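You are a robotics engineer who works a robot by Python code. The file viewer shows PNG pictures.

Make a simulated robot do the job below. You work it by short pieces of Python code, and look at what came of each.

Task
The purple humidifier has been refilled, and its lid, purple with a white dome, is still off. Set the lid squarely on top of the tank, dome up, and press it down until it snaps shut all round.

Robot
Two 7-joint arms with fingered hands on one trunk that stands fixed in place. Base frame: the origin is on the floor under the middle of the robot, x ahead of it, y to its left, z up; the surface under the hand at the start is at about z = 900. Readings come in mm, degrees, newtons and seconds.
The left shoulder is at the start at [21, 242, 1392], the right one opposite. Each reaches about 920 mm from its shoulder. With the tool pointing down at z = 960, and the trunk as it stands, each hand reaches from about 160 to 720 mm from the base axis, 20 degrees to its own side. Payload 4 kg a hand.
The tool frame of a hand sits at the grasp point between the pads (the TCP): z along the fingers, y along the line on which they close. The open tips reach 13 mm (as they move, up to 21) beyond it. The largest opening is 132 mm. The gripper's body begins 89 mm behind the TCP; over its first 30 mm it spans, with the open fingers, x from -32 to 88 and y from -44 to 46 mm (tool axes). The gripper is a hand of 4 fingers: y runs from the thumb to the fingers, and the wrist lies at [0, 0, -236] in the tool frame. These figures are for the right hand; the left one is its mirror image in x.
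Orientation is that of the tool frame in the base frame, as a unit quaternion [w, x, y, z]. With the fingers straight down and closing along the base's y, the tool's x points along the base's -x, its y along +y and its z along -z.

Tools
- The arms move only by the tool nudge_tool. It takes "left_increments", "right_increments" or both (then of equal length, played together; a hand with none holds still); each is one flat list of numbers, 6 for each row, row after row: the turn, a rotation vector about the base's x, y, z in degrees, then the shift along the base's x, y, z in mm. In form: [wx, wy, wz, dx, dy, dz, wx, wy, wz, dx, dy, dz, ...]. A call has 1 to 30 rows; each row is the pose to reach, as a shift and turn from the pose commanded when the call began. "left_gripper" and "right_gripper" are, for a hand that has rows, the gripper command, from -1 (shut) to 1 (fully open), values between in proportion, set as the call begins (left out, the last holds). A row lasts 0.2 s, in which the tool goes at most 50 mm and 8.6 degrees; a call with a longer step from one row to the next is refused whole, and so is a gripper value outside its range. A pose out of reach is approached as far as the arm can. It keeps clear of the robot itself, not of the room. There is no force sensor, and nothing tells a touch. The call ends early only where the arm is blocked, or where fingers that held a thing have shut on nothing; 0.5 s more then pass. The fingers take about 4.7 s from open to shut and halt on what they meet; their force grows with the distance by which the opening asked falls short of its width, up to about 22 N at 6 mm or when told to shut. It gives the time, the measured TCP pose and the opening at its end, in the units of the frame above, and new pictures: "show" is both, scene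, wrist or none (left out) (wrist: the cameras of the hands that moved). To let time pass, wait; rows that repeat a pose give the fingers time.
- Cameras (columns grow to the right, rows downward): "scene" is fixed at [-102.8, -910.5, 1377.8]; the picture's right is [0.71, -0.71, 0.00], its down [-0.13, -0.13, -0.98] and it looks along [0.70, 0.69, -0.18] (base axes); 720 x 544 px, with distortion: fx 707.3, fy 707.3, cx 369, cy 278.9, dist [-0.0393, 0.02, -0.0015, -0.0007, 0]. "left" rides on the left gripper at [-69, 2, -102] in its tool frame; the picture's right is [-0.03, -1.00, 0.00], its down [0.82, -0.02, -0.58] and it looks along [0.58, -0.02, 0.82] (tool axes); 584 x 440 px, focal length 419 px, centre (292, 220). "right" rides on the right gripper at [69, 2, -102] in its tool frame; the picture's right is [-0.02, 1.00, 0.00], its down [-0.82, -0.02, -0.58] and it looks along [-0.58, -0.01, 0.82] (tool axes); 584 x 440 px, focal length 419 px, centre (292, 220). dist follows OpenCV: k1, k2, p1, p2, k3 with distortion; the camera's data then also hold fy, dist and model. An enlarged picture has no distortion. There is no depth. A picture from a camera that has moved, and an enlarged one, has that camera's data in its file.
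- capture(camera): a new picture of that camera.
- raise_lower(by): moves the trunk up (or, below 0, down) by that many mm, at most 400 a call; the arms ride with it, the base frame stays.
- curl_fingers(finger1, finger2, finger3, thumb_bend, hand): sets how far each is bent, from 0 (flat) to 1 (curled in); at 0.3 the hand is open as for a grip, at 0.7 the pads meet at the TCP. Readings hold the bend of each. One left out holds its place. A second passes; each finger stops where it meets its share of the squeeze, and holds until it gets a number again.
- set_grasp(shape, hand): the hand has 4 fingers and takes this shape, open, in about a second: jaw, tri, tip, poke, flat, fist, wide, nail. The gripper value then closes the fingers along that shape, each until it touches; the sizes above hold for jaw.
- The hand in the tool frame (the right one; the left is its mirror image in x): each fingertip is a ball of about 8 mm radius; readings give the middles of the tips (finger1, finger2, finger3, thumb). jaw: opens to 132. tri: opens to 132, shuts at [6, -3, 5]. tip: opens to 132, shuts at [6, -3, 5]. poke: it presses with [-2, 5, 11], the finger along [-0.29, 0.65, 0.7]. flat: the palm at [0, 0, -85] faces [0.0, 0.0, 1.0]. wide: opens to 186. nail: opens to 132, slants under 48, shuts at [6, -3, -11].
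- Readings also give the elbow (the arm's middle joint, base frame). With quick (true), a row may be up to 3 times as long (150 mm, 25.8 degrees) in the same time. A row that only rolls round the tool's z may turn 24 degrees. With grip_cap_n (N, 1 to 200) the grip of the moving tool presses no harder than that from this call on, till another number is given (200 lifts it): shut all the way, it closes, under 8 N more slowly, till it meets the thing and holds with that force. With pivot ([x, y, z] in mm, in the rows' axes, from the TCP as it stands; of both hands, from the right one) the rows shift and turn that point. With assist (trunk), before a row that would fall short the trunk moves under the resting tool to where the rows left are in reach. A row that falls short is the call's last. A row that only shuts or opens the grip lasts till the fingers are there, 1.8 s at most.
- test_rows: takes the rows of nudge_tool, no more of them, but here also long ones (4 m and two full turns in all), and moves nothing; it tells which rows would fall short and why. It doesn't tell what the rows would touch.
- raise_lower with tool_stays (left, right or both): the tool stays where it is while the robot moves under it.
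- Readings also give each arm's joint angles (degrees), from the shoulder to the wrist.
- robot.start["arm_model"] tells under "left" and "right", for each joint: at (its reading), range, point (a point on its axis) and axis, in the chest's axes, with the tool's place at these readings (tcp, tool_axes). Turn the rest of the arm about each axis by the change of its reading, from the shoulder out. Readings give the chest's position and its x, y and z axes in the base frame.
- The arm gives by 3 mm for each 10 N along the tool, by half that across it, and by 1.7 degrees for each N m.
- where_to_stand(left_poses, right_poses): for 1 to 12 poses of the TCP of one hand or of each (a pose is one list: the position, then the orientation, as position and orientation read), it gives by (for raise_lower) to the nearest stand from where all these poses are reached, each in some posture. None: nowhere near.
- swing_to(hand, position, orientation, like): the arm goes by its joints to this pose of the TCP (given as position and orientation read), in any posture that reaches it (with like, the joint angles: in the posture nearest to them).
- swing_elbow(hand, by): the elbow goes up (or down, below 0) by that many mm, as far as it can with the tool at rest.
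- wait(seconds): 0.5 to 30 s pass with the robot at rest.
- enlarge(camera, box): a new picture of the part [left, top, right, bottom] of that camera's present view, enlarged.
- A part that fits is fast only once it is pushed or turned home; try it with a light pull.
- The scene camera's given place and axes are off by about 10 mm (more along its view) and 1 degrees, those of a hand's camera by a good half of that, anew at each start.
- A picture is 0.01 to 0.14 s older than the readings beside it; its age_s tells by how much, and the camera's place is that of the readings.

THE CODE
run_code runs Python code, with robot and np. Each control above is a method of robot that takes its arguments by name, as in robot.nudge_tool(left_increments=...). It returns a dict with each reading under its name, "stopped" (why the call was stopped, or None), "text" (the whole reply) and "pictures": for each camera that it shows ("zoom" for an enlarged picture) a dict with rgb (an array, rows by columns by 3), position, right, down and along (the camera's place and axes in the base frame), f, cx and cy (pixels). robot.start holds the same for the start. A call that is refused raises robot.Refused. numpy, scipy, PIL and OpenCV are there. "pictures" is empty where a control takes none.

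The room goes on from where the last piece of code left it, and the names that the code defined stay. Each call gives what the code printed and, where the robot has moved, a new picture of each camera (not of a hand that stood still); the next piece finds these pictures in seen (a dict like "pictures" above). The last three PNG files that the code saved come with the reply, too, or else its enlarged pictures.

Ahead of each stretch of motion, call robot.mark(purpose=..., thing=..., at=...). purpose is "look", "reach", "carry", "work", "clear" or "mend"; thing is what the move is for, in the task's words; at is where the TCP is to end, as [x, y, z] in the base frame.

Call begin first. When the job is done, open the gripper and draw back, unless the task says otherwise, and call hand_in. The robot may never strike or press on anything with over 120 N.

Request:
begin()

```text
The code runs in /workdir/runs/start0.
time_s: 0.0
left_position: [472.4, -11.5, 1338.9]
left_orientation: [-0.001, 0.001, 1.0, 0.0]
left_finger_gap: 131.8
left_shape: jaw
left_bend: [0.3, 0.3, 0.3, 0.3]
left_fingertips: [[-18.1, 74.9, 5.0], [17.9, 74.0, 4.1], [17.4, -74.0, 5.0], [-18.2, -74.1, 4.8]]
left_joint angles: [105.4, 11.7, -79.8, 83.6, -76.4, 104.4, -15.0]
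left_elbow: [361.0, 282.4, 1488.7]
right_position: [399.5, -537.8, 1400.3]
right_orientation: [0.0, 0.001, 1.0, 0.0]
right_finger_gap: 132.1
right_shape: jaw
right_bend: [0.3, 0.3, 0.3, 0.3]
right_fingertips: [[18.1, 74.5, 4.9], [-17.8, 74.1, 4.4], [-18.3, -74.6, 5.0], [18.2, -74.3, 5.4]]
right_joint angles: [-4.9, 129.8, 4.1, 86.3, -50.3, 90.4, 89.9]
right_elbow: [70.6, -513.8, 1616.5]
trunk travel left (down, up): [-617.0, 138.0]
chest position: [1.3, -0.8, 1390.7]
chest axes: [[1.0, -0.0004, -0.0058], [0.0004, 1.0, 0.0001], [0.0058, -0.0001, 1.0]]
at 0 s; pictures: scene, right, left
```

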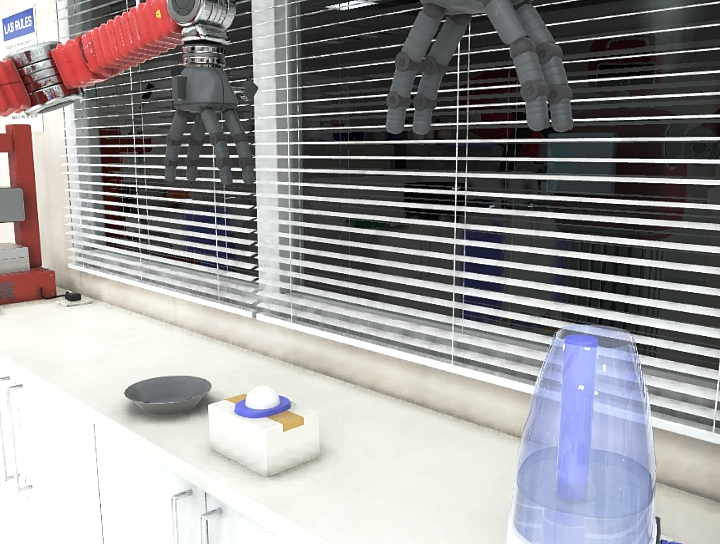

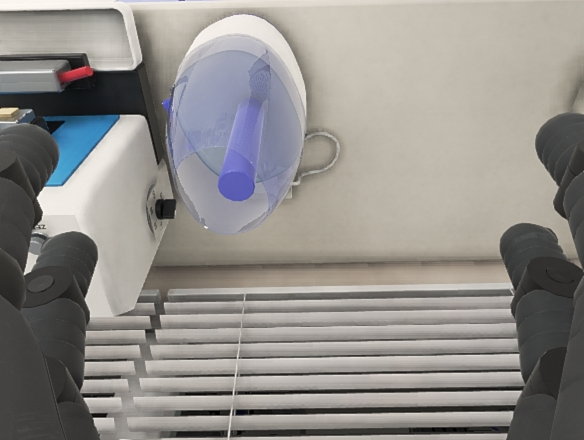

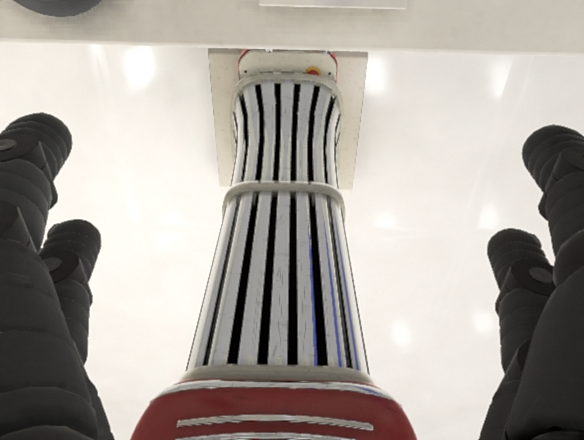

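```python
import json
for k,v in robot.start.items():
    if k not in('pictures','text'): print(k, v)
for k,p in robot.start['pictures'].items():
    print(k,{a:b for a,b in p.items() if a!='rgb'})
from PIL import Image
def save(p,n): Image.fromarray(np.asarray(p['rgb']).astype('uint8')).save(n)
z1=robot.enlarge(camera='scene',box=[195,365,335,485]); save(z1['pictures']['zoom'],'z1.png')
z2=robot.enlarge(camera='scene',box=[480,300,720,544]); save(z2['pictures']['zoom'],'z2.png')
z3=robot.enlarge(camera='right',box=[130,0,370,250]); save(z3['pictures']['zoom'],'z3.png')
for z in (z1,z2,z3): print({a:(b if a!='rgb' else b.shape) for a,b in z['pictures']['zoom'].items()})
```

```text
stopped None
time_s 0.0
left_position [472.4, -11.5, 1338.9]
left_orientation [-0.001, 0.001, 1.0, 0.0]
left_finger_gap 131.8
left_shape jaw
left_bend [0.3, 0.3, 0.3, 0.3]
left_fingertips [[-18.1, 74.9, 5.0], [17.9, 74.0, 4.1], [17.4, -74.0, 5.0], [-18.2, -74.1, 4.8]]
left_joint angles [105.4, 11.7, -79.8, 83.6, -76.4, 104.4, -15.0]
left_elbow [361.0, 282.4, 1488.7]
right_position [399.5, -537.8, 1400.3]
right_orientation [0.0, 0.001, 1.0, 0.0]
right_finger_gap 132.1
right_shape jaw
right_bend [0.3, 0.3, 0.3, 0.3]
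right_fingertips [[18.1, 74.5, 4.9], [-17.8, 74.1, 4.4], [-18.3, -74.6, 5.0], [18.2, -74.3, 5.4]]
right_joint angles [-4.9, 129.8, 4.1, 86.3, -50.3, 90.4, 89.9]
right_elbow [70.6, -513.8, 1616.5]
trunk travel left (down, up) [-617.0, 138.0]
chest position [1.3, -0.8, 1390.7]
chest axes [[1.0, -0.0004, -0.0058], [0.0004, 1.0, 0.0001], [0.0058, -0.0001, 1.0]]
arm_model {'left': {'at': [105.35, 11.66, -79.83, 83.63, -76.36, 104.42, -15.01], 'range': [[-66.0, 170.0], [-23.0, 147.0], [-147.0, 147.0], [2.0, 144.0], [-164.0, 164.0], [-115.0, 115.0], [-172.0, 172.0]], 'point': [[19.0, 170.5, 1.5], [19.0, 242.5, 1.5], [119.1, 263.9, 29.1], [357.3, 284.2, 100.3], [411.8, 196.0, 133.7], [467.0, -11.7, 189.3], [467.3, -11.7, 134.3]], 'axis': [[0.0, -1.0, 0.0001], [-0.2655, 0.0001, 0.9641], [-0.9442, -0.2021, -0.26], [0.2957, -0.173, -0.9395], [-0.2488, 0.9356, -0.2506], [0.966, 0.2584, 0.0055], [-0.0058, 0.0001, 1.0]], 'slides': [False, False, False, False, False, False, False], 'tcp': [468.3, -11.7, -47.0], 'tool_axes': [[-1.0, 0.0005, -0.0058], [0.0005, 1.0, -0.0001], [0.0058, -0.0001, -1.0]]}, 'right': {'at': [-4.86, 129.82, 4.12, 86.31, -50.3, 90.37, 89.85], 'range': [[-66.0, 170.0], [-23.0, 147.0], [-147.0, 147.0], [2.0, 144.0], [-164.0, 164.0], [-115.0, 115.0], [-172.0, 172.0]], 'point': [[19.0, -170.3, 1.5], [19.0, -242.3, 1.5], [24.7, -323.8, 69.2], [68.8, -512.4, 226.3], [172.9, -536.5, 247.3], [394.8, -537.3, 250.0], [395.2, -537.3, 195.0]], 'axis': [[0.0, -1.0, 0.0001], [-0.9965, 0.0, 0.0839], [0.0538, -0.768, 0.6382], [-0.0073, 0.6388, 0.7693], [0.9999, -0.0034, 0.0124], [0.0034, 1.0, -0.0001], [0.0059, -0.0001, -1.0]], 'slides': [False, False, False, False, False, False, False], 'tcp': [396.2, -537.3, 13.7], 'tool_axes': [[-1.0, 0.0009, -0.0059], [0.0009, 1.0, -0.0001],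 [0.0059, -0.0001, -1.0]]}}
scene {'position': array([-102.8, -910.5, 1377.8]), 'right': array([ 0.7051, -0.7091,  0.    ]), 'down': array([-0.1295, -0.1288, -0.9832]), 'along': array([ 0.6972,  0.6933, -0.1826]), 'f': 707.3, 'cx': 369.0, 'cy': 278.9, 'fy': 707.3, 'dist': array([-0.0393,  0.02  , -0.0015, -0.0007,  0.    ]), 'model': 'radial', 'age_s': 0.051}
right {'position': array([ 330.3, -535.4, 1499.9]), 'right': array([ 2.640e-02,  9.996e-01, -3.000e-04]), 'down': array([ 0.8163, -0.0214,  0.5773]), 'along': array([ 0.5771, -0.0155, -0.8166]), 'f': 419.1, 'cx': 292.0, 'cy': 220.0, 'age_s': 0.031}
left {'position': array([ 540.1,  -10.9, 1440. ]), 'right': array([ 2.420e-02, -9.997e-01, -3.000e-04]), 'down': array([-0.8156, -0.02  ,  0.5783]), 'along': array([-0.5782, -0.0137, -0.8159]), 'f': 419.1, 'cx': 292.0, 'cy': 220.0, 'age_s': 0.045}
{'position': array([-102.8, -910.5, 1377.8]), 'right': array([ 0.7051, -0.7091,  0.    ]), 'down': array([-0.1295, -0.1288, -0.9832]), 'along': array([ 0.6972,  0.6933, -0.1826]), 'f': 3185.1, 'cx': 830.3, 'cy': -388.1, 'age_s': 0.051, 'rgb': (546, 720, 3)}
{'position': array([-102.8, -910.5, 1377.8]), 'right': array([ 0.7051, -0.7091,  0.    ]), 'down': array([-0.1295, -0.1288, -0.9832]), 'along': array([ 0.6972,  0.6933, -0.1826]), 'f': 1557.1, 'cx': -106.0, 'cy': -46.7, 'age_s': 0.051, 'rgb': (546, 720, 3)}
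{'position': array([ 330.3, -535.4, 1499.9]), 'right': array([ 2.640e-02,  9.996e-01, -3.000e-04]), 'down': array([ 0.8163, -0.0214,  0.5773]), 'along': array([ 0.5771, -0.0155, -0.8166]), 'f': 737.5, 'cx': 365.9, 'cy': 387.2, 'age_s': 0.031, 'rgb': (440, 584, 3)}
at 0 s; pictures: z1.png, z2.png, z3.png
```

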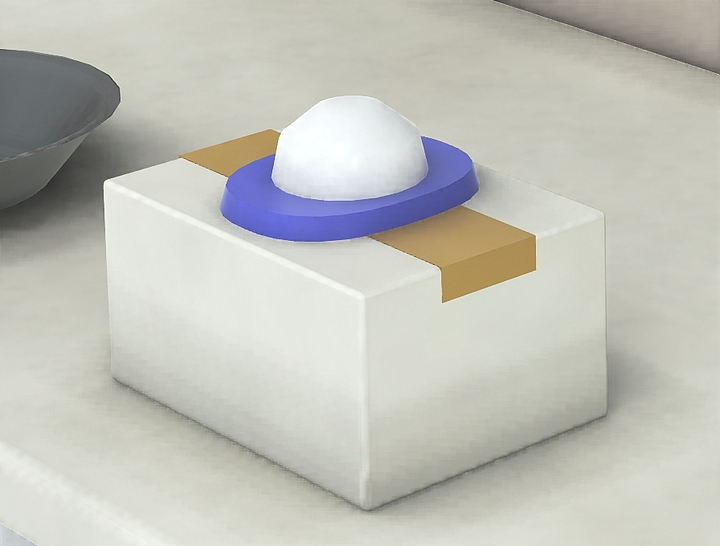

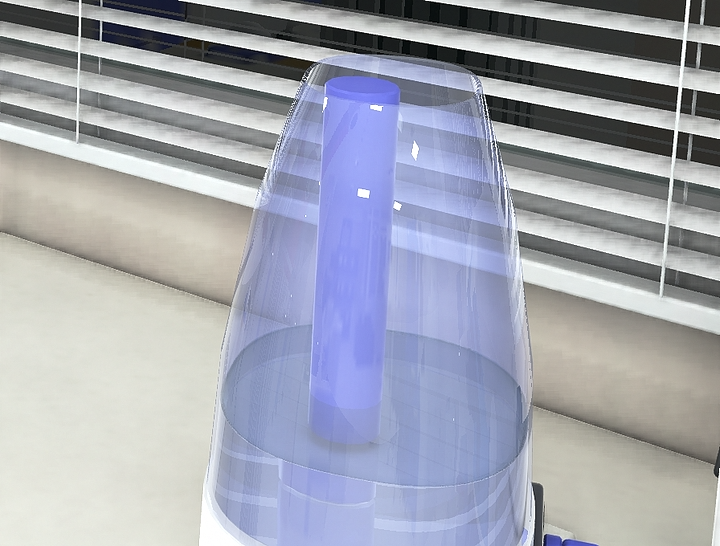

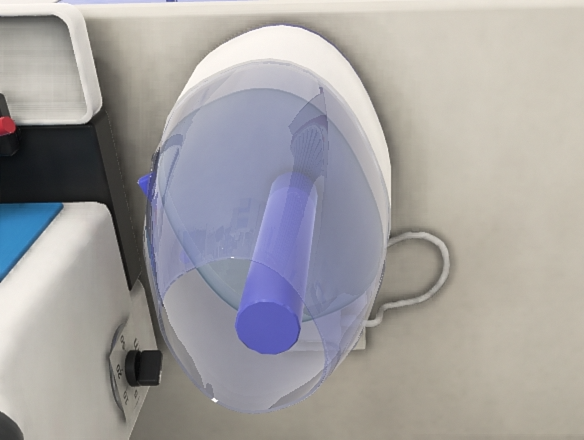

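```python
z4=robot.enlarge(camera='scene',box=[535,305,655,395]); save(z4['pictures']['zoom'],'z4.png')
z5=robot.enlarge(camera='right',box=[165,135,295,240]); save(z5['pictures']['zoom'],'z5.png')
z6=robot.enlarge(camera='scene',box=[220,370,310,435]); save(z6['pictures']['zoom'],'z6.png')
for z in (z4,z5,z6): print({a:(b if a!='rgb' else b.shape) for a,b in z['pictures']['zoom'].items()})
```

```text
{'position': array([-102.8, -910.5, 1377.8]), 'right': array([ 0.7051, -0.7091,  0.    ]), 'down': array([-0.1295, -0.1288, -0.9832]), 'along': array([ 0.6972,  0.6933, -0.1826]), 'f': 4176.6, 'cx': -983.2, 'cy': -150.4, 'age_s': 0.051, 'rgb': (546, 720, 3)}
{'position': array([ 330.3, -535.4, 1499.9]), 'right': array([ 2.640e-02,  9.996e-01, -3.000e-04]), 'down': array([ 0.8163, -0.0214,  0.5773]), 'along': array([ 0.5771, -0.0155, -0.8166]), 'f': 1756.1, 'cx': 551.8, 'cy': 356.2, 'age_s': 0.031, 'rgb': (440, 584, 3)}
{'position': array([-102.8, -910.5, 1377.8]), 'right': array([ 0.7051, -0.7091,  0.    ]), 'down': array([-0.1295, -0.1288, -0.9832]), 'along': array([ 0.6972,  0.6933, -0.1826]), 'f': 5625.6, 'cx': 1189.4, 'cy': -712.9, 'age_s': 0.051, 'rgb': (546, 720, 3)}
at 0 s; pictures: z4.png, z5.png, z6.png
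```

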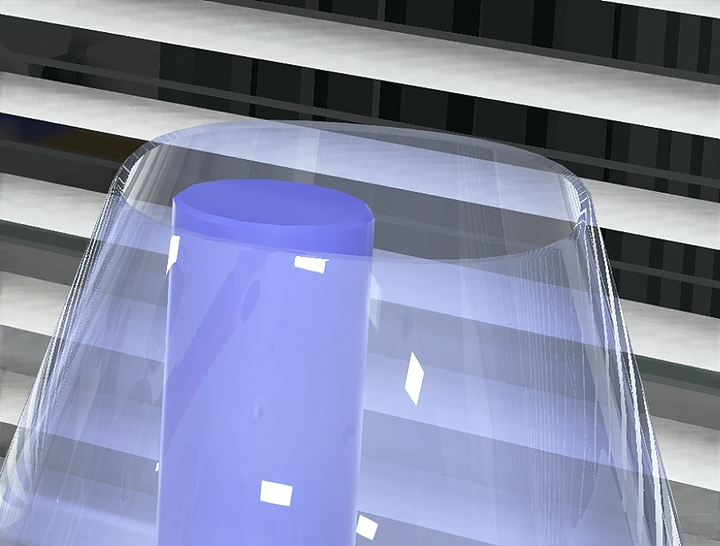

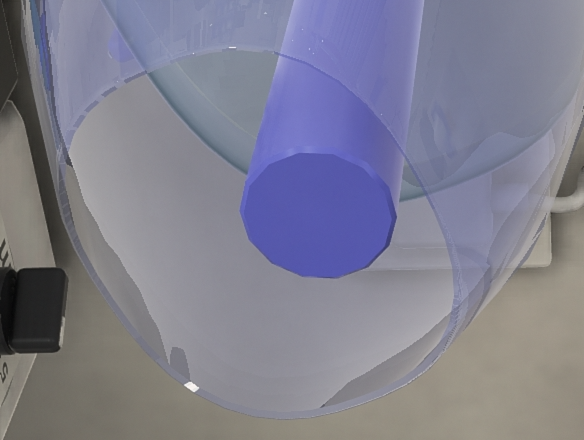

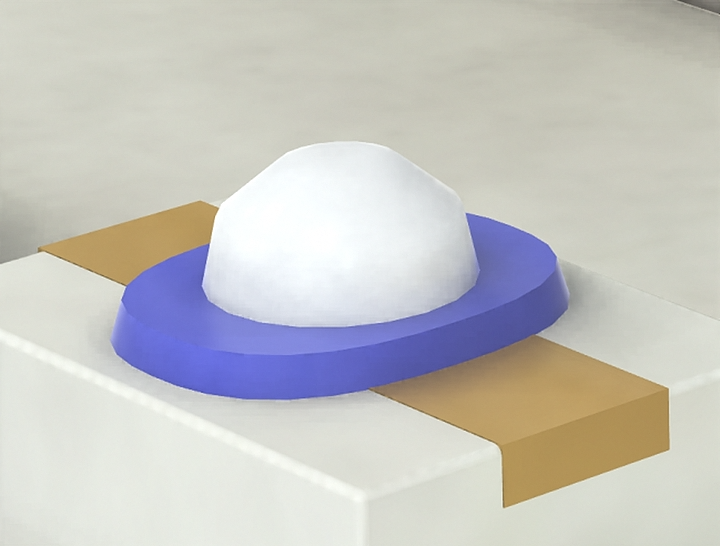

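```python
import cv2
def ray(p,u,v):
    x=(u-p['cx'])/p['f']; y=(v-p['cy'])/p.get('fy',p['f'])
    if 'dist' in p and p['dist'] is not None:
        K=np.array([[p['f'],0,p['cx']],[0,p.get('fy',p['f']),p['cy']],[0,0,1]])
        x,y=cv2.undistortPoints(np.array([[[u,v]]],float),K,np.array(p['dist'],float))[0,0]
    d=x*np.array(p['right'])+y*np.array(p['down'])+np.array(p['along'])
    return np.array(p['position'],float),d/np.linalg.norm(d)
def onz(p,u,v,z):
    o,d=ray(p,u,v); return o+d*(z-o[2])/d[2]
def tri(*rs):
    A=np.zeros((3,3));b=np.zeros(3)
    for o,d in rs:
        M=np.eye(3)-np.outer(d,d);A+=M;b+=M@o
    x=np.linalg.solve(A,b)
    return x,[np.linalg.norm(np.cross(x-o,d)) for o,d in rs]
def proj(p,X):
    d=np.asarray(X,float)-p['position']
    z=d@p['along']
    return np.stack([p['cx']+p['f']*(d@p['right'])/z,p['cy']+p['f']*(d@p['down'])/z],-1)
Z=lambda z:z['pictures']['zoom']
np.set_printoptions(precision=1,suppress=True)
print(tri(ray(Z(z4),273,203),ray(Z(z5),318,215)))
mouth5=[(232,47),(180,55),(130,75),(90,105),(67,145),(60,190),(75,250),(110,305),(150,352),(192,387),(250,413),(310,419),(370,404),(420,372),(452,335),(462,290),(453,240),(432,190),(405,145),(370,105),(325,72),(280,52)]
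mouth4=[(118,185),(135,155),(180,130),(260,120),(350,122),(450,133),(530,152),(580,178),(592,205),(575,235),(520,253),(440,260),(370,258),(270,249),(175,229),(130,207)]
for z in (1195,1200,1205,1210,1215,1220,1225):
  for p,m in((Z(z5),mouth5),(Z(z4),mouth4)):
    P=np.array([onz(p,u,v,z) for u,v in m])
    e=cv2.fitEllipse(P[:,:2].astype('float32')); print(z,np.round(e[0],1),np.round(e[1],1),round(e[2],1))
# box
for uv in [(367,512),(112,378),(607,414)]: print(onz(Z(z1),*uv,900))
b=onz(Z(z1),367,512,900)
for z in range(960,1000,5): print(z,onz(Z(z1),364,296,z),onz(Z(z1),104,182,z),onz(Z(z1),604,212,z))
```

```text
(array([ 510.8, -588.5, 1195.4]), [np.float64(1.5636939033111759), np.float64(1.563693903311354)])
1195 [ 516.7 -598.8] [75.5 90.9] 113.2
1195 [ 534.1 -591.9] [76.9 92.7] 109.0
1200 [ 513.6 -597.8] [74.3 89.4] 113.2
1200 [ 516.7 -600.6] [74.8 90.1] 109.0
1205 [ 510.6 -596.7] [73.1 87.9] 113.2
1205 [ 499.3 -609.3] [72.7 87.6] 109.0
1210 [ 507.5 -595.7] [71.8 86.4] 113.2
1210 [ 481.9 -618. ] [70.6 85.1] 109.0
1215 [ 504.5 -594.6] [70.6 84.9] 113.2
1215 [ 464.5 -626.7] [68.5 82.5] 109.0
1220 [ 501.4 -593.6] [69.3 83.4] 113.2
1220 [ 447.  -635.4] [66.4 80. ] 109.0
1225 [ 498.3 -592.6] [68.1 81.9] 113.2
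1225 [ 429.6 -644.2] [64.3 77.4] 109.0
[ 476.3 -121.8  900. ]
[475.3  26.9 900. ]
[ 580.4 -121.3  900. ]
960 [497.9 -94.1 960. ] [495.2  58.8 960. ] [604.5 -93.4 960. ]
965 [ 490.7 -103.9  965. ] [488.   47.2 965. ] [ 596.  -103.2  965. ]
970 [ 483.5 -113.6  970. ] [480.9  35.6 970. ] [ 587.5 -112.9  970. ]
975 [ 476.3 -123.4  975. ] [473.7  24.  975. ] [ 579.1 -122.7  975. ]
980 [ 469.1 -133.2  980. ] [466.6  12.4 980. ] [ 570.6 -132.5  980. ]
985 [ 462. -143.  985.] [459.4   0.8 985. ] [ 562.2 -142.3  985. ]
990 [ 454.8 -152.7  990. ] [452.3 -10.8 990. ] [ 553.7 -152.1  990. ]
995 [ 447.6 -162.5  995. ] [445.1 -22.4 995. ] [ 545.2 -161.8  995. ]
at 0 s; pictures: none, as the robot has not moved
```

```python
def ortho(p,c,z,half=70,s=5):
    n=int(2*half*s)
    j,i=np.meshgrid(np.arange(n),np.arange(n))
    X=np.stack([c[0]+half-i/s,c[1]+half-j/s,np.full(i.shape,z)],-1)  # up=+x, left=+y
    uv=proj(p,X).astype('float32')
    return cv2.remap(np.asarray(p['rgb']).astype('uint8'),uv[...,0],uv[...,1],cv2.INTER_CUBIC)
top6=[(122,300),(135,320),(175,341),(225,353),(290,354),(360,347),(430,330),(500,305),(540,283),(556,262),(550,245),(520,225),(470,212),(210,245),(165,262),(135,280)]
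dome6=[(203,285),(215,305),(250,320),(300,327),(350,326),(400,319),(445,305),(472,288),(480,270)]
for z in (980,984,988):
    P=np.array([onz(Z(z6),u,v,z) for u,v in top6]); e=cv2.fitEllipse(P[:,:2].astype('float32')); print(z,np.round(e[0],1),np.round(e[1],1),round(e[2],1))
    P=np.array([onz(Z(z6),u,v,z) for u,v in dome6]); e=cv2.fitEllipse(P[:,:2].astype('float32')); print(' dome',np.round(e[0],1),np.round(e[1],1),round(e[2],1))
Image.fromarray(ortho(Z(z6),(527,-48),984)).save('a.png')
Image.fromarray(ortho(Z(z5),(514,-598),1200)).save('b.png')
Image.fromarray(ortho(Z(z4),(514,-598),1200.5)).save('c.png')
for z in (1005,1010,1015,1020): print(onz(Z(z6),345,146,z))
```

```text
980 [532.1 -41.6] [71.4 89.6] 87.2
 dome [532.6 -41.2] [53.8 54.6] 80.4
984 [525.8 -50.4] [70.7 88.7] 87.2
 dome [526.2 -49.9] [53.3 54.1] 80.4
988 [519.4 -59.1] [69.9 87.8] 87.2
 dome [519.8 -58.7] [52.7 53.5] 80.4
[ 537.7  -36.4 1005. ]
[ 529.1  -48.2 1010. ]
[ 520.5  -59.9 1015. ]
[ 511.9  -71.6 1020. ]
at 0 s; pictures: a.png, b.png, c.png
```

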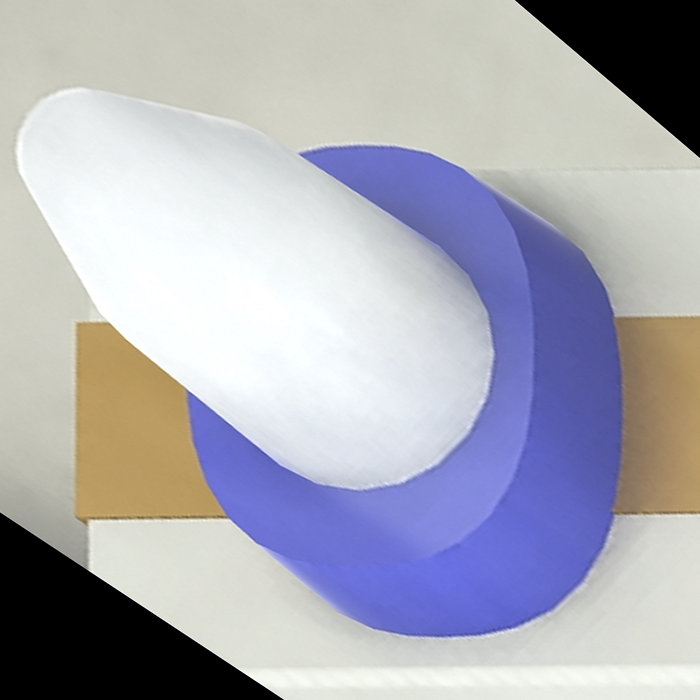

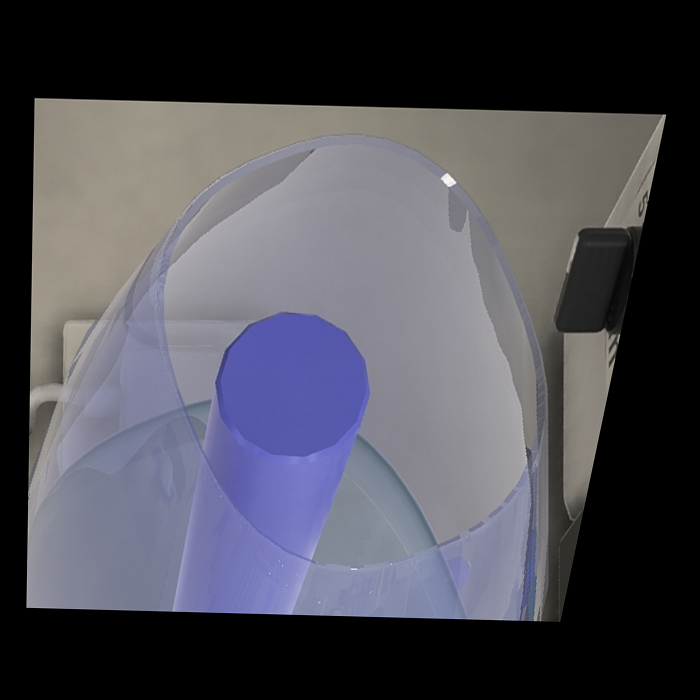

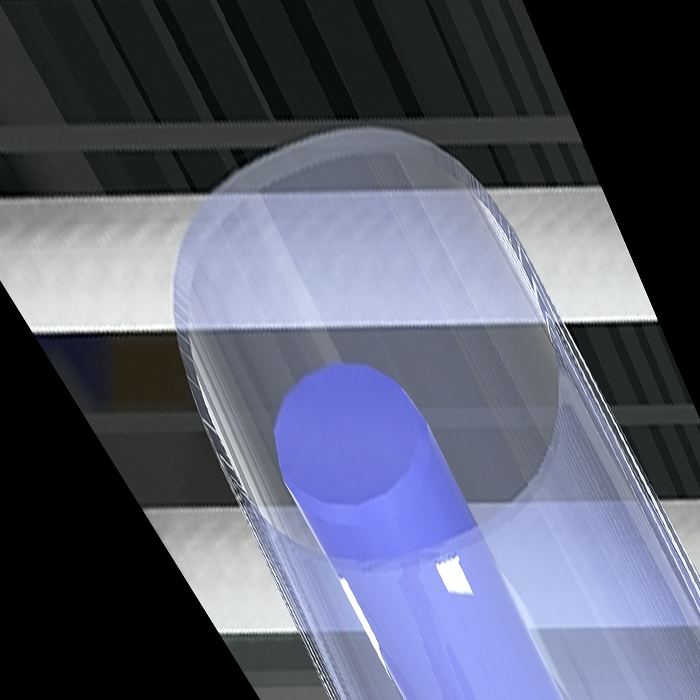

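```python
from scipy.spatial.transform import Rotation as Rot
def ease(n):
    t=np.arange(1,n+1)/n
    return 0.5-0.5*np.cos(np.pi*t)
def rows(d,w=(0,0,0),n=None):
    d=np.array(d,float);w=np.array(w,float)
    if n is None: n=max(2,int(np.ceil(max(np.linalg.norm(d)/28,np.linalg.norm(w)/5))))
    return [float(x) for s in ease(n) for x in np.r_[w*s,d*s]]
def Rq(q): return Rot.from_quat([q[1],q[2],q[3],q[0]])
def qyaw(y):
    q=(Rot.from_euler('z',y,degrees=True)*Rq([0,0,1,0])).as_quat(); return [q[3],q[0],q[1],q[2]]
p0=np.array(robot.start['right_position'])
pre=np.array([524,-50,1065.])
n=21
rr=rows(pre-p0,(0,0,-2),n)
ll=rows((-30,260,0),n=11); ll=ll+ll[-6:]*(n-11)
print(robot.test_rows(right_increments=rr,left_increments=ll)['text'])
print(robot.where_to_stand(right_poses=[[526,-50,1003]+qyaw(-2),[514,-598,1225]+qyaw(23),[514,-598,1290]+qyaw(23)])['text'])
```

```text
right hand would fall short: row 15, 16, 17, 18, 19, 20, 21 (row 15: joint 1, 2 at its end (1 is at the shoulder); short by 30.0 mm and 0.0 degrees; the last pose is in reach with the trunk moved by 50.0 mm; with assist the robot looks for a place from which the rows are in reach)
left fingertips at the last pose, as now bent (base frame): [[458.0, 322.0, 1335.0], [422.0, 322.0, 1335.0], [422.0, 174.0, 1335.0], [458.0, 174.0, 1335.0]]
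right fingertips at the last pose, as now bent (base frame): [[508.0, 25.0, 1061.0], [544.0, 24.0, 1061.0], [538.0, -124.0, 1061.0], [503.0, -123.0, 1061.0]]
by: 0.0
at 0 s; pictures: scene
```

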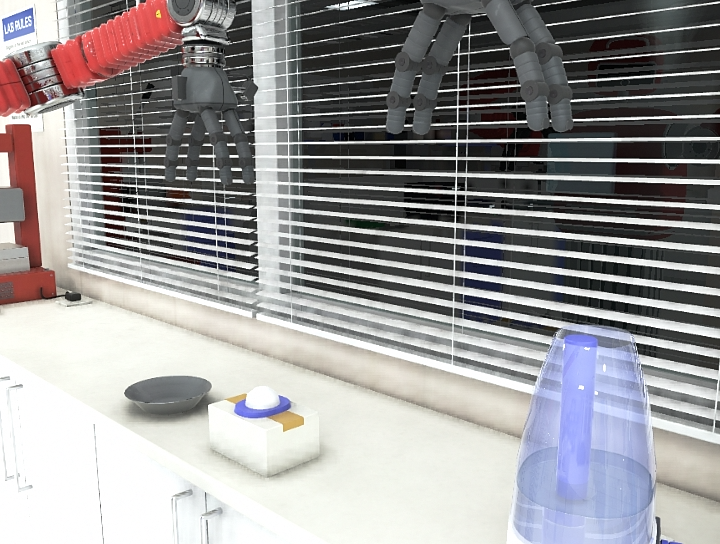

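```python
from scipy.optimize import least_squares
AM=robot.start['arm_model']
Cp=np.array(robot.start['chest position']);Ca=np.array(robot.start['chest axes']).T
def fk(q,h='right'):
    m=AM[h];R=np.eye(3);t=np.zeros(3);pts=[]
    for i in range(7):
        a=np.array(m['axis'][i]);a=a/np.linalg.norm(a);p=np.array(m['point'][i])
        pts.append(Cp+Ca@(R@p+t))
        Ri=Rot.from_rotvec(a*np.radians(q[i]-m['at'][i])).as_matrix()
        t=R@(p-Ri@p)+t;R=R@Ri
    return Cp+Ca@(R@np.array(m['tcp'])+t),Ca@R@np.array(m['tool_axes']).T,np.array(pts)
rg=np.array(AM['right']['range'])
def ik(P,yaw,q0,w=0.02):
    Rt=Rq(qyaw(yaw)).as_matrix()
    def f(q):
        p,R,_=fk(q); return np.r_[p-P,300*Rot.from_matrix(R@Rt.T).as_rotvec(),w*(q-q0)]
    s=least_squares(f,np.clip(q0,rg[:,0]+1,rg[:,1]-1),bounds=(rg[:,0],rg[:,1]))
    return s.x,np.linalg.norm(s.fun[:6])
qs=np.array(AM['right']['at'])
print(fk(qs)[0])
rng=np.random.default_rng(0)
for P,y in ((pre,-2),((526,-50,1003),-2),((514,-598,1225),23),((514,-598,1280),23)):
    print(P)
    sol=[]
    for k in range(30):
        q,e=ik(np.array(P),y,qs if k==0 else rng.uniform(rg[:,0],rg[:,1]))
        if e<1: sol.append(q)
    sol.sort(key=lambda q:q[1])
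    for q in sol: print('  ',q,fk(q)[2][3],round(min((q-rg[:,0]).min(),(rg[:,1]-q).min())))
```

```text
[ 397.4 -538.3 1402. ]
[ 524.  -50. 1065.]
   [ 115.3   -0.2 -147.    83.9  -44.5   44.6  142.5] [ 351.5 -225.1 1518.2] 0
   [ 115.3   -0.2 -147.    83.9  -44.5   44.6  142.5] [ 351.5 -225.2 1518.2] 0
   [  50.8    7.2  -44.7   83.9   41.4 -115.   -39.3] [ 307.1 -266.  1184.3] 0
   [  50.8    7.2  -44.7   83.9   41.4 -115.   -39.3] [ 307.1 -266.  1184.3] 0
   [  50.8    7.2  -44.8   83.9 -138.5  115.   140.7] [ 307.1 -266.2 1184.3] 0
   [  50.8    7.2  -44.8   83.9 -138.5  115.   140.7] [ 307.1 -266.2 1184.4] 0
   [  62.8   15.6  -64.5   83.9   61.2 -102.8  -29. ] [ 335.2 -311.5 1243.4] 12
(526, -50, 1003)
   [ 32.6 -23.   -3.6  79.5 161.2 113.8 100. ] [ 220.1 -103.3 1134.2] 0
   [ 32.6 -23.   -3.6  79.5 161.1 113.8 100. ] [ 220.1 -103.3 1134.2] 0
   [ 32.8 -21.3  -5.7  79.5 164.  114.4 101.9] [ 222.6 -111.9 1131.7] 0
   [ 32.8 -21.3  -5.7  79.5 164.  114.4 101.9] [ 222.6 -111.9 1131.7] 0
   [  38.    -4.2  -27.7   79.4   14.9 -114.5  -57. ] [ 257.1 -202.8 1130.9] 0
   [  38.3   -3.6  -28.6   79.5 -164.   114.4  123.8] [ 258.5 -206.1 1131.7] 0
   [ 106.8   -0.6 -147.    79.5  -50.6   42.2  145. ] [ 366.4 -222.6 1467.8] 0
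   [  96.5   10.4 -126.7   79.5  -75.4   56.7  154.7] [ 372.4 -282.5 1412. ] 17
   [  96.3   10.5 -126.3   79.5  104.2  -57.   -25.2] [ 372.4 -283.3 1410.7] 21
   [ 78.4  17.6 -97.5  79.5 -99.3  77.1 155.7] [ 358.3 -320.8 1316.9] 16
   [ 76.7  17.7 -94.9  79.4  78.7 -78.9 -24.6] [ 356.  -321.6 1308.1] 36
   [  70.3   17.8  -85.1   79.5 -108.5   85.2  153.7] [ 346.3 -321.8 1276.1] 18
(514, -598, 1225)
   [98.1  5.2 89.7 63.  82.9 93.1 -1.5] [ 366.2 -306.1 1439.7] 22
   [92.9  5.6 81.2 63.  91.6 98.8 -1.8] [ 368.5 -308.3 1412.5] 16
   [ 91.7   5.8  79.3  63.1  93.6 100.   -1.7] [ 368.6 -309.3 1406.4] 15
   [106.7   6.2 103.7  63.   68.4  84.1   0.8] [ 356.3 -311.4 1483.4] 29
   [ 118.    11.1  123.1   63.  -133.6  -73.1 -172. ] [ 330.9 -336.7 1536. ] 0
   [ 78.2  11.3  56.2  63.1 119.5 115.    2.9] [ 357.8 -337.8 1337.1] 0
   [ 78.2  11.3  56.2  63.  119.5 115.    2.9] [ 357.8 -337.8 1337.2] 0
   [120.1  12.5 127.   63.   41.6  71.2  10.1] [ 324.3 -344.  1544.8] 20
   [  67.6   57.7  -34.3   63.    60.5 -115.  -120.4] [ 217.9 -532.7 1337.1] 0
   [  67.6   57.7  -34.2   63.    60.5 -115.  -120.4] [ 217.8 -532.8 1337.1] 0
   [  78.1   62.9  -56.    63.1 -106.   107.7   63. ] [ 203.4 -546.3 1370.2] 7
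   [ 111.7   64.5 -112.2   63.1  -80.7   91.8   63.9] [ 190.1 -550.  1446.4] 23
   [ 103.2   65.4  -98.    63.    93.1  -95.7 -115.7] [ 191.4 -552.1 1426.9] 19
   [ 99.3  65.6 -91.7  63.1 -89.6  97.5  64.4] [ 192.2 -552.5 1418.6] 18
   [ -57.5  118.6   48.3   63.   108.9  -85.7 -117.6] [ 191.3 -542.6 1475.6] 8
   [ -50.2  123.    32.    63.   119.   -80.  -120.2] [ 196.  -530.7 1503.2] 16
   [-45.8 128.5  18.1  63.1 -50.1  74.6  56.1] [ 204.4 -514.  1528.7] 19
   [-45.4 129.4  16.1  63.1 -48.3  73.9  55.4] [ 206.  -511.  1532.3] 18
   [-43.7 139.3  -2.4  63.1 -28.5  67.1  46.4] [ 227.8 -474.7 1563.1] 8
   [-44.  142.2  -7.1  63.1 -22.5  65.8  43.4] [ 235.3 -463.1 1569.1] 5
   [-45.1 147.  -15.   63.  -11.9  64.2  37.8] [ 249.2 -442.4 1576. ] 0
(514, -598, 1280)
   [100.5   6.5  83.3  59.7  83.9  99.8  -0.3] [ 361.9 -313.6 1457.4] 15
   [123.3  12.  123.7  59.7  40.5  77.7  11.3] [ 315.1 -341.6 1563.2] 23
   [  83.7   60.1  -52.7   59.6   69.7 -115.  -119.1] [ 218.6 -537.4 1388. ] 0
   [  83.7   60.1  -52.6   59.6   69.7 -115.  -119.1] [ 218.6 -537.4 1388. ] 0
   [  83.7   60.1  -52.7   59.6   69.7 -115.  -119.1] [ 218.6 -537.4 1388. ] 0
   [  83.7   60.1  -52.7   59.7 -110.2  115.    60.9] [ 218.4 -537.5 1388. ] 0
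   [ 124.3   60.3 -125.8   59.6  106.6  -93.5 -118.4] [ 193.2 -538.1 1487.3] 21
   [ 119.    61.9 -115.6   59.6  101.3  -96.7 -117.6] [ 194.2 -541.9 1472.2] 18
   [  92.1   62.4  -68.6   59.7 -101.3  110.2   62.4] [ 209.  -543.2 1409.4] 5
   [ 113.5   62.8 -105.8   59.6   96.5  -99.6 -117.2] [ 196.  -544.2 1458.6] 15
   [ 113.6   62.9 -106.    59.7  -83.4   99.5   62.9] [ 195.8 -544.3 1458.8] 15
   [  96.7   63.   -76.8   59.6   82.7 -107.8 -117.2] [ 205.3 -544.6 1420.1] 7
   [ 111.8   63.1 -102.8   59.7  -85.   100.5   63. ] [ 196.5 -544.8 1454.4] 15
   [ 101.6   63.4  -85.3   59.6   86.8 -105.4 -117. ] [ 201.9 -545.5 1431.2] 10
   [ -47.1  124.3   35.    59.6  118.1  -87.1 -121. ] [ 194.4 -525.5 1518.2] 19
   [-41.6 131.3  16.3  59.7 -47.3  80.3  54.1] [ 202.1 -503.2 1551. ] 16
   [-40.4 134.7   9.   59.7 -40.5  77.6  51.3] [ 207.6 -491.1 1563.3] 12
   [-41.  147.  -13.4  59.7 -14.9  71.4  39.1] [ 235.9 -441.7 1592. ] 0
   [-41.  147.  -13.4  59.7 -14.9  71.4  39.1] [ 235.9 -441.7 1592. ] 0
at 0 s; pictures: none, as the robot has not moved
```

```python
pre=np.array([526,-52,1075.])
for q3 in (-95,-110,-125):
    qg,e=ik(pre,88,np.array([90,14,q3,82,-90,72,65.]))
    print(qg,e)
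    for s in np.linspace(0,1,11):
        p,R,pts=fk(qs+(qg-qs)*s); print('  ',p,np.round(R[:,2],2).tolist(),pts[3],pts[5])
```

```text
[  88.8   18.9 -101.1   84.1  -90.2   78.4   67.3] 0.0007527038679668366
   [ 397.4 -538.3 1402. ] [0.0, -0.0, -1.0] [  71.2 -513.3 1616.5] [ 397.3 -538.3 1638.4]
   [ 368.1 -590.7 1343.9] [0.04, 0.12, -0.99] [  38.4 -554.8 1560.9] [ 359.4 -618.8 1578.4]
   [ 355.6 -605.5 1267.5] [0.05, 0.24, -0.97] [  25.6 -582.8 1494.9] [ 343.4 -663.2 1496.4]
   [ 363.9 -582.9 1188.3] [0.04, 0.36, -0.93] [  35.1 -596.  1427. ] [ 354.3 -668.3 1408.4]
   [ 389.3 -527.7 1120. ] [0.0, 0.45, -0.89] [  65.7 -594.1 1365.5] [ 389.  -635.2 1330.5]
   [ 423.8 -448.6 1071.7] [-0.06, 0.51, -0.86] [ 113.5 -577.5 1318. ] [ 438.3 -568.5 1274.8]
   [ 458.  -356.4 1045.5] [-0.13, 0.51, -0.85] [ 172.1 -547.1 1289.7] [ 489.2 -476.1 1246.9]
   [ 485.1 -262.3 1038.5] [-0.19, 0.45, -0.87] [ 233.8 -504.9 1283.3] [ 529.2 -368.  1245.2]
   [ 503.1 -176.1 1044.3] [-0.2, 0.33, -0.92] [ 290.7 -452.8 1298.2] [ 549.5 -254.8 1262.2]
   [ 514.8 -104.9 1057.3] [-0.14, 0.18, -0.97] [ 335.9 -393.5 1331.3] [ 547.3 -146.7 1287.6]
   [ 526.  -52. 1075.] [-0.0, -0.0, -1.0] [ 364.2 -329.4 1377.3] [ 526.   -52.  1311.3]
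[  92.9   18.  -107.1   84.1  -85.7   74.    67.1] 0.0006514083500754325
   [ 397.4 -538.3 1402. ] [0.0, -0.0, -1.0] [  71.2 -513.3 1616.5] [ 397.3 -538.3 1638.4]
   [ 368.2 -590.7 1342.7] [0.04, 0.13, -0.99] [  37.2 -555.2 1560.2] [ 357.9 -620.8 1576.9]
   [ 357.1 -603.8 1264.8] [0.06, 0.26, -0.96] [  24.4 -583.3 1493.2] [ 341.7 -665.4 1492.4]
   [ 367.5 -577.8 1184.8] [0.06, 0.39, -0.92] [  35.  -596.2 1424.7] [ 353.9 -668.8 1402.4]
   [ 395.1 -518.2 1117.2] [0.02, 0.48, -0.88] [  67.7 -593.7 1363.6] [ 390.8 -632.5 1324. ]
   [ 430.6 -434.6 1070.9] [-0.05, 0.54, -0.84] [ 117.8 -576.2 1317.8] [ 441.8 -562.  1269.6]
   [ 464.  -339.1 1047.3] [-0.12, 0.54, -0.83] [ 178.5 -544.8 1292.6] [ 493.1 -466.4 1244.2]
   [ 488.6 -244.1 1041.9] [-0.18, 0.48, -0.86] [ 241.3 -501.6 1290.5] [ 531.8 -356.7 1245.1]
   [ 503.5 -160.4 1047.7] [-0.2, 0.36, -0.91] [ 297.8 -448.6 1310.5] [ 549.9 -244.4 1263.7]
   [ 513.4  -95.3 1059.1] [-0.14, 0.19, -0.97] [ 341.  -388.6 1348.6] [ 546.3 -140.1 1288.8]
   [ 526.  -52. 1075.] [-0.0, -0.0, -1.0] [ 365.7 -324.2 1398.8] [ 526.   -52.  1311.3]
[  96.7   16.6 -112.9   84.1  -81.2   69.9   66.6] 0.0009438249411004275
   [ 397.4 -538.3 1402. ] [0.0, -0.0, -1.0] [  71.2 -513.3 1616.5] [ 397.3 -538.3 1638.4]
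   [ 368.4 -590.5 1341.3] [0.05, 0.14, -0.99] [  36.1 -555.8 1559.3] [ 356.6 -622.9 1575.1]
   [ 358.6 -601.7 1261.8] [0.08, 0.28, -0.96] [  23.4 -583.9 1491.2] [ 340.4 -667.5 1488. ]
   [ 371.3 -572.1 1181. ] [0.07, 0.41, -0.91] [  35.3 -596.5 1421.8] [ 354.  -668.9 1395.9]
   [ 401.1 -507.8 1114.3] [0.03, 0.51, -0.86] [  70.2 -593.1 1361. ] [ 393.  -629.  1316.9]
   [ 437.4 -419.6 1070.1] [-0.04, 0.57, -0.82] [ 122.8 -574.5 1316.9] [ 445.7 -554.6 1263.9]
   [ 469.5 -320.8 1049. ] [-0.12, 0.57, -0.81] [ 185.4 -541.8 1294.9] [ 497.1 -455.6 1241.1]
   [ 491.1 -225.1 1045.2] [-0.18, 0.5, -0.84] [ 249.1 -497.3 1297.2] [ 534.2 -344.4 1244.6]
   [ 502.9 -144.1 1050.8] [-0.2, 0.38, -0.9] [ 304.9 -443.2 1322. ] [ 550.  -233.3 1264.5]
   [ 511.5  -85.5 1060.5] [-0.14, 0.2, -0.97] [ 345.6 -382.2 1364.9] [ 545.  -133.2 1289.5]
   [ 526.  -52. 1075.] [-0.0, -0.0, -1.0] [ 366.3 -317.2 1419.1] [ 526.   -52.  1311.3]
at 0 s; pictures: none, as the robot has not moved
```

```python
handpts=np.array([[x,y,z] for x in(-35,35) for y in(-82,82) for z in(13,-60)]+[[90,0,-100],[50,50,-236],[-50,-50,-236],[50,-50,-236],[-50,50,-236]],float)
cone=np.array([[514+r*np.cos(a),-598+r*np.sin(a),z] for z,r in((1200,46),(1170,58),(1140,70),(1100,83),(1050,95),(1000,100),(950,100)) for a in np.linspace(0,6.28,24)])
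for P,y in (((480,-300,1250),45),((470,-330,1280),40),((460,-350,1300),35),((480,-280,1300),45),((450,-350,1250),35),((430,-330,1280),40),((420,-300,1300),45),((450,-400,1320),30)):
  for q0 in ([110,45,-115,90,-80,90,70.],[125,45,-135,90,-65,80,70.],[100,45,-95,90,-90,100,70.]):
    qg,e=ik(np.array(P,float),y,np.array(q0))
    ps=[];cl=[]
    for s in np.linspace(0,1,31):
        p,R,pts=fk(qs+(qg-qs)*s);ps.append(p);H=p+handpts@R.T
        cl.append(np.linalg.norm(H[:,None]-cone[None],axis=2).min())
    ps=np.array(ps);d=(ps[-1]-ps[0]);d/=np.linalg.norm(d)
    print(P,qg,round(e,1),'dev',round(np.linalg.norm(np.cross(ps-ps[0],d),axis=1).max()),'sink',round(P[2]-ps[:,2].min()),'clear',round(min(cl)))
```

```text
(480, -300, 1250) [ 117.5   54.1 -110.8  102.8  -74.4   88.2   90.6] 0.0 dev 166 sink 60 clear 30
(480, -300, 1250) [ 133.2   47.8 -133.3  102.8  -64.7   76.5   86.2] 0.0 dev 166 sink 69 clear 31
(480, -300, 1250) [102.5  55.7 -90.8 102.8 -81.2  97.5  92.6] 0.0 dev 164 sink 53 clear 31
(470, -330, 1280) [ 121.2   57.7 -110.4  102.4  -73.1   92.6   92.1] 0.0 dev 161 sink 69 clear 40
(470, -330, 1280) [ 137.8   51.6 -134.1  102.4  -63.8   81.2   87.6] 0.0 dev 164 sink 82 clear 35
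(470, -330, 1280) [105.7  59.2 -90.  102.4 -79.3 101.2  94.3] 0.0 dev 157 sink 61 clear 39
(460, -350, 1300) [ 123.8   60.3 -110.1  102.3  -72.3   95.8   95. ] 0.0 dev 157 sink 75 clear 44
(460, -350, 1300) [ 141.3   54.2 -134.8  102.3  -63.4   84.6   90.5] 0.0 dev 162 sink 91 clear 41
(460, -350, 1300) [108.   61.6 -89.4 102.3 -78.1 103.9  97.2] 0.0 dev 152 sink 65 clear 46
(480, -280, 1300) [ 121.5   50.6 -108.8  100.4  -70.    92.5   91.9] 0.0 dev 159 sink 83 clear 40
(480, -280, 1300) [ 136.6   44.8 -130.7  100.4  -60.    81.1   86.6] 0.0 dev 162 sink 92 clear 36
(480, -280, 1300) [106.9  52.1 -89.  100.4 -77.2 102.   94.7] 0.0 dev 156 sink 76 clear 40
(450, -350, 1250) [ 119.9   63.1 -111.8  107.4  -76.1   90.9   96.9] 0.0 dev 160 sink 50 clear 42
(450, -350, 1250) [ 138.3   56.7 -136.8  107.4  -67.9   79.5   93.2] 0.0 dev 162 sink 64 clear 42
(450, -350, 1250) [103.7  64.6 -91.3 107.4 -81.2  98.6  98.4] 0.0 dev 156 sink 42 clear 46
(430, -330, 1280) [ 123.1   62.7 -109.9  110.9  -73.    93.9   96.2] 0.0 dev 151 sink 57 clear 61
(430, -330, 1280) [ 141.8   56.7 -134.6  110.9  -65.5   82.7   91.9] 0.0 dev 154 sink 69 clear 55
(430, -330, 1280) [106.9  64.  -89.6 110.9 -77.6 101.6  98.2] 0.0 dev 146 sink 49 clear 63
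(420, -300, 1300) [ 125.    59.7 -108.5  112.7  -69.8   94.5   95.9] 0.0 dev 143 sink 64 clear 69
(420, -300, 1300) [ 143.    53.9 -132.2  112.7  -62.4   83.3   91. ] 0.0 dev 146 sink 74 clear 62
(420, -300, 1300) [108.9  60.9 -88.5 112.7 -74.5 102.7  98.6] 0.0 dev 139 sink 57 clear 74
(450, -400, 1320) [ 126.2   65.1 -109.5   99.7  -73.3  100.8   93.6] 0.0 dev 157 sink 82 clear 45
(450, -400, 1320) [ 145.1   59.4 -135.9   99.7  -65.    90.3   89.6] 0.0 dev 164 sink 101 clear 44
(450, -400, 1320) [110.1  66.2 -88.6  99.7 -78.4 107.8  95.4] 0.0 dev 149 sink 69 clear 45
at 0 s; pictures: none, as the robot has not moved
```

```python
mid=np.array([410,-290,1270.])
qg,e=ik(mid,45,np.array([108,61,-92,115,-77,100,98.]));print(qg,e)
robot.mark(purpose='reach',thing='lid of the purple humidifier',at=[526,-52,1003])
r=robot.swing_to(hand='right',position=mid.tolist(),orientation=[float(x) for x in qyaw(45)],like=[float(x) for x in qg])
print(r['text'])
def yawof(r):
    R=Rq(r['right_orientation']).as_matrix(); return np.degrees(np.arctan2(-R[0,1],R[1,1]))
n=14
rr=rows(pre-mid,(0,0,43),n)
ll=rows((-30,260,0),n=9); ll=ll+ll[-6:]*(n-9)
print(robot.test_rows(right_increments=rr,left_increments=ll)['text'])
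```

```text
[107.9  61.8 -91.6 116.9 -76.1  98.6 101.1] 0.0005048527895420217
time_s: 6.1
left_position: [472.6, -11.2, 1339.0]
left_orientation: [-0.002, 0.0, 1.0, 0.0]
left_finger_gap: 131.8
left_shape: jaw
left_bend: [0.3, 0.3, 0.3, 0.3]
left_fingertips: [[-18.1, 74.9, 5.0], [17.9, 74.0, 4.1], [17.4, -74.0, 5.0], [-18.2, -74.1, 4.8]]
left_joint angles: [105.4, 11.7, -80.0, 83.6, -76.2, 104.3, -15.1]
left_elbow: [361.2, 284.4, 1486.8]
right_position: [410.1, -290.2, 1270.6]
right_orientation: [0.0, -0.383, 0.924, 0.0]
right_finger_gap: 132.1
right_shape: jaw
right_bend: [0.3, 0.3, 0.3, 0.3]
right_fingertips: [[18.1, 74.5, 4.9], [-17.8, 74.1, 4.4], [-18.3, -74.6, 5.0], [18.2, -74.3, 5.4]]
right_joint angles: [106.2, 62.0, -89.1, 117.1, -76.3, 99.8, 101.2]
right_elbow: [207.1, -542.7, 1445.2]
trunk travel left (down, up): [-617.0, 138.0]
chest position: [1.5, -0.7, 1390.8]
chest axes: [[1.0, -0.0002, -0.0059], [0.0002, 1.0, 0.0], [0.0059, 0.0, 1.0]]
every row is in reach
left fingertips at the last pose, as now bent (base frame): [[458.0, 322.0, 1335.0], [422.0, 322.0, 1335.0], [422.0, 174.0, 1335.0], [458.0, 174.0, 1335.0]]
right fingertips at the last pose, as now bent (base frame): [[451.0, -67.0, 1070.0], [453.0, -31.0, 1070.0], [601.0, -37.0, 1070.0], [599.0, -73.0, 1070.0]]
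at 6 s; pictures: scene, right
```

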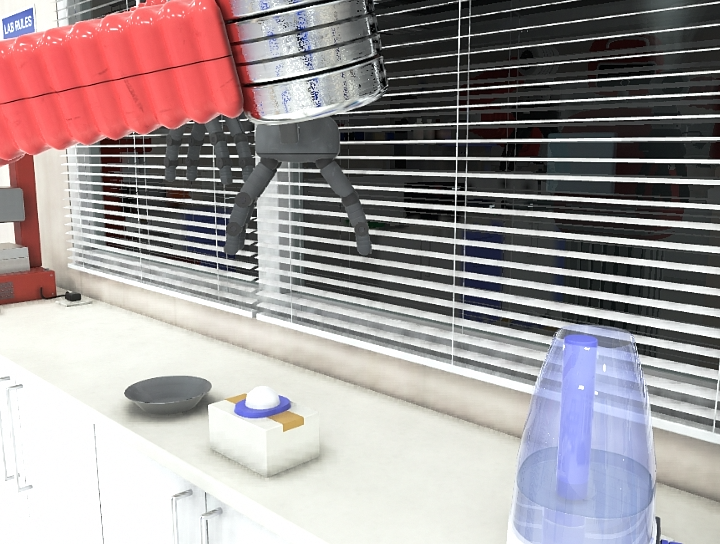

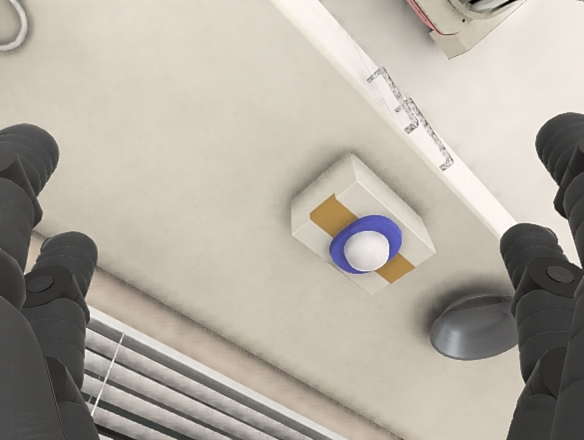

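```python
z7=robot.enlarge(camera='right',box=[280,145,450,300]); save(Z(z7),'z7.png'); r7=r
def purple(img):
    a=np.asarray(img).astype(int); return ((a[...,2]-a[...,0]>35)&(a[...,2]-a[...,1]>35)).astype('uint8')
def outline(p):
    cs,_=cv2.findContours(purple(p['rgb']),cv2.RETR_EXTERNAL,cv2.CHAIN_APPROX_NONE)
    return max(cs,key=lambda c:cv2.contourArea(cv2.convexHull(c)))[:,0]
c=cv2.convexHull(outline(Z(z7)))[:,0]
for z in (974,979,984):
    P=np.array([onz(Z(z7),u,v,z) for u,v in c]); e=cv2.fitEllipse(P[:,:2].astype('float32')); print(z,np.round(e[0],1),np.round(e[1],1),round(e[2],1))
Image.fromarray(ortho(Z(z7),(526,-50),984)).save('a.png')
```

```text
974 [529.8 -53.6] [79.4 93.4] 97.7
979 [527.7 -57.2] [78.4 92.2] 97.7
984 [525.6 -60.8] [77.4 91.1] 97.7
at 6 s; pictures: z7.png, a.png
```

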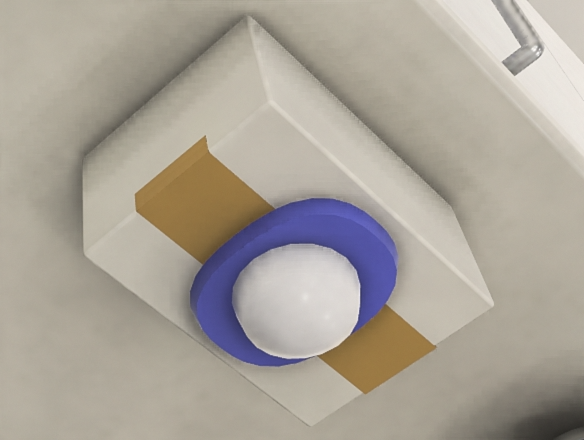

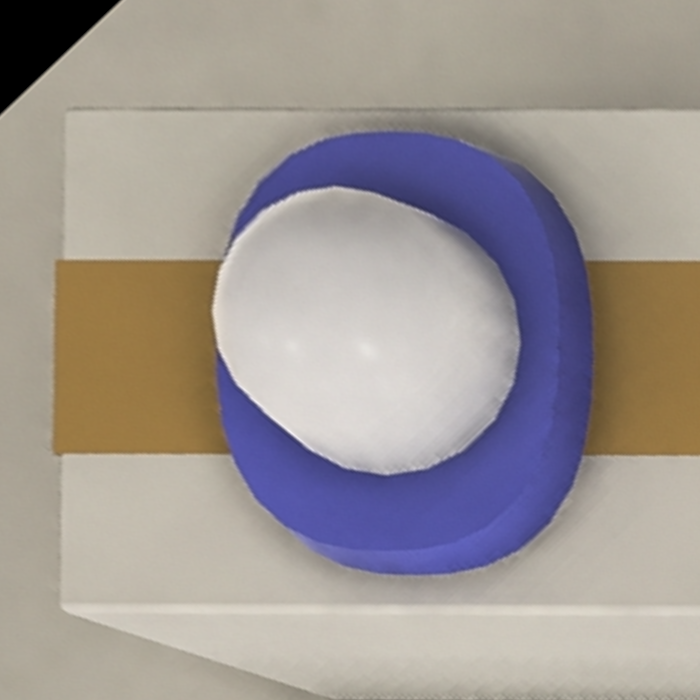

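```python
pre=np.array([528,-56,1060.])
n=15
rr=rows(pre-mid,(0,0,45),n)
ll=rows((-30,260,0),n=9); ll=ll+ll[-6:]*(n-9)
robot.mark(purpose='reach',thing='lid of the purple humidifier',at=[528,-56,1005])
r=robot.nudge_tool(right_increments=rr,left_increments=ll,right_gripper=0.05)
cmd=pre.copy();cyaw=90
print(r['text'])
```

```text
time_s: 10.3
left_position: [441.3, 248.2, 1339.2]
left_orientation: [-0.002, 0.001, 1.0, 0.0]
left_finger_gap: 131.8
left_shape: jaw
left_bend: [0.3, 0.3, 0.3, 0.3]
left_fingertips: [[-18.1, 74.9, 5.0], [17.9, 74.0, 4.1], [17.4, -74.0, 5.0], [-18.2, -74.1, 4.8]]
left_joint angles: [110.6, 51.1, -85.2, 106.4, -71.4, 105.8, -31.6]
left_elbow: [250.7, 498.8, 1479.9]
right_position: [528.6, -56.3, 1059.9]
right_orientation: [-0.001, -0.707, 0.707, -0.001]
right_finger_gap: 69.4
right_shape: jaw
right_bend: [0.49, 0.49, 0.49, 0.49]
right_fingertips: [[17.6, 41.4, 5.4], [-18.4, 41.7, 4.5], [-17.8, -41.9, 5.0], [18.3, -42.9, 5.4]]
right_joint angles: [84.4, 19.7, -96.8, 83.8, -94.6, 81.0, 64.8]
right_elbow: [360.9, -331.2, 1350.2]
left joints allow a turn about the tool's z of: [140.0, -210.0]
right joints allow a turn about the tool's z of: [110.0, -230.0]
trunk travel left (down, up): [-617.0, 138.0]
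chest position: [1.5, -0.7, 1391.1]
chest axes: [[1.0, 0.0, -0.0059], [0.0, 1.0, 0.0], [0.0059, 0.0, 1.0]]
at 10 s; pictures: scene, right, left
```

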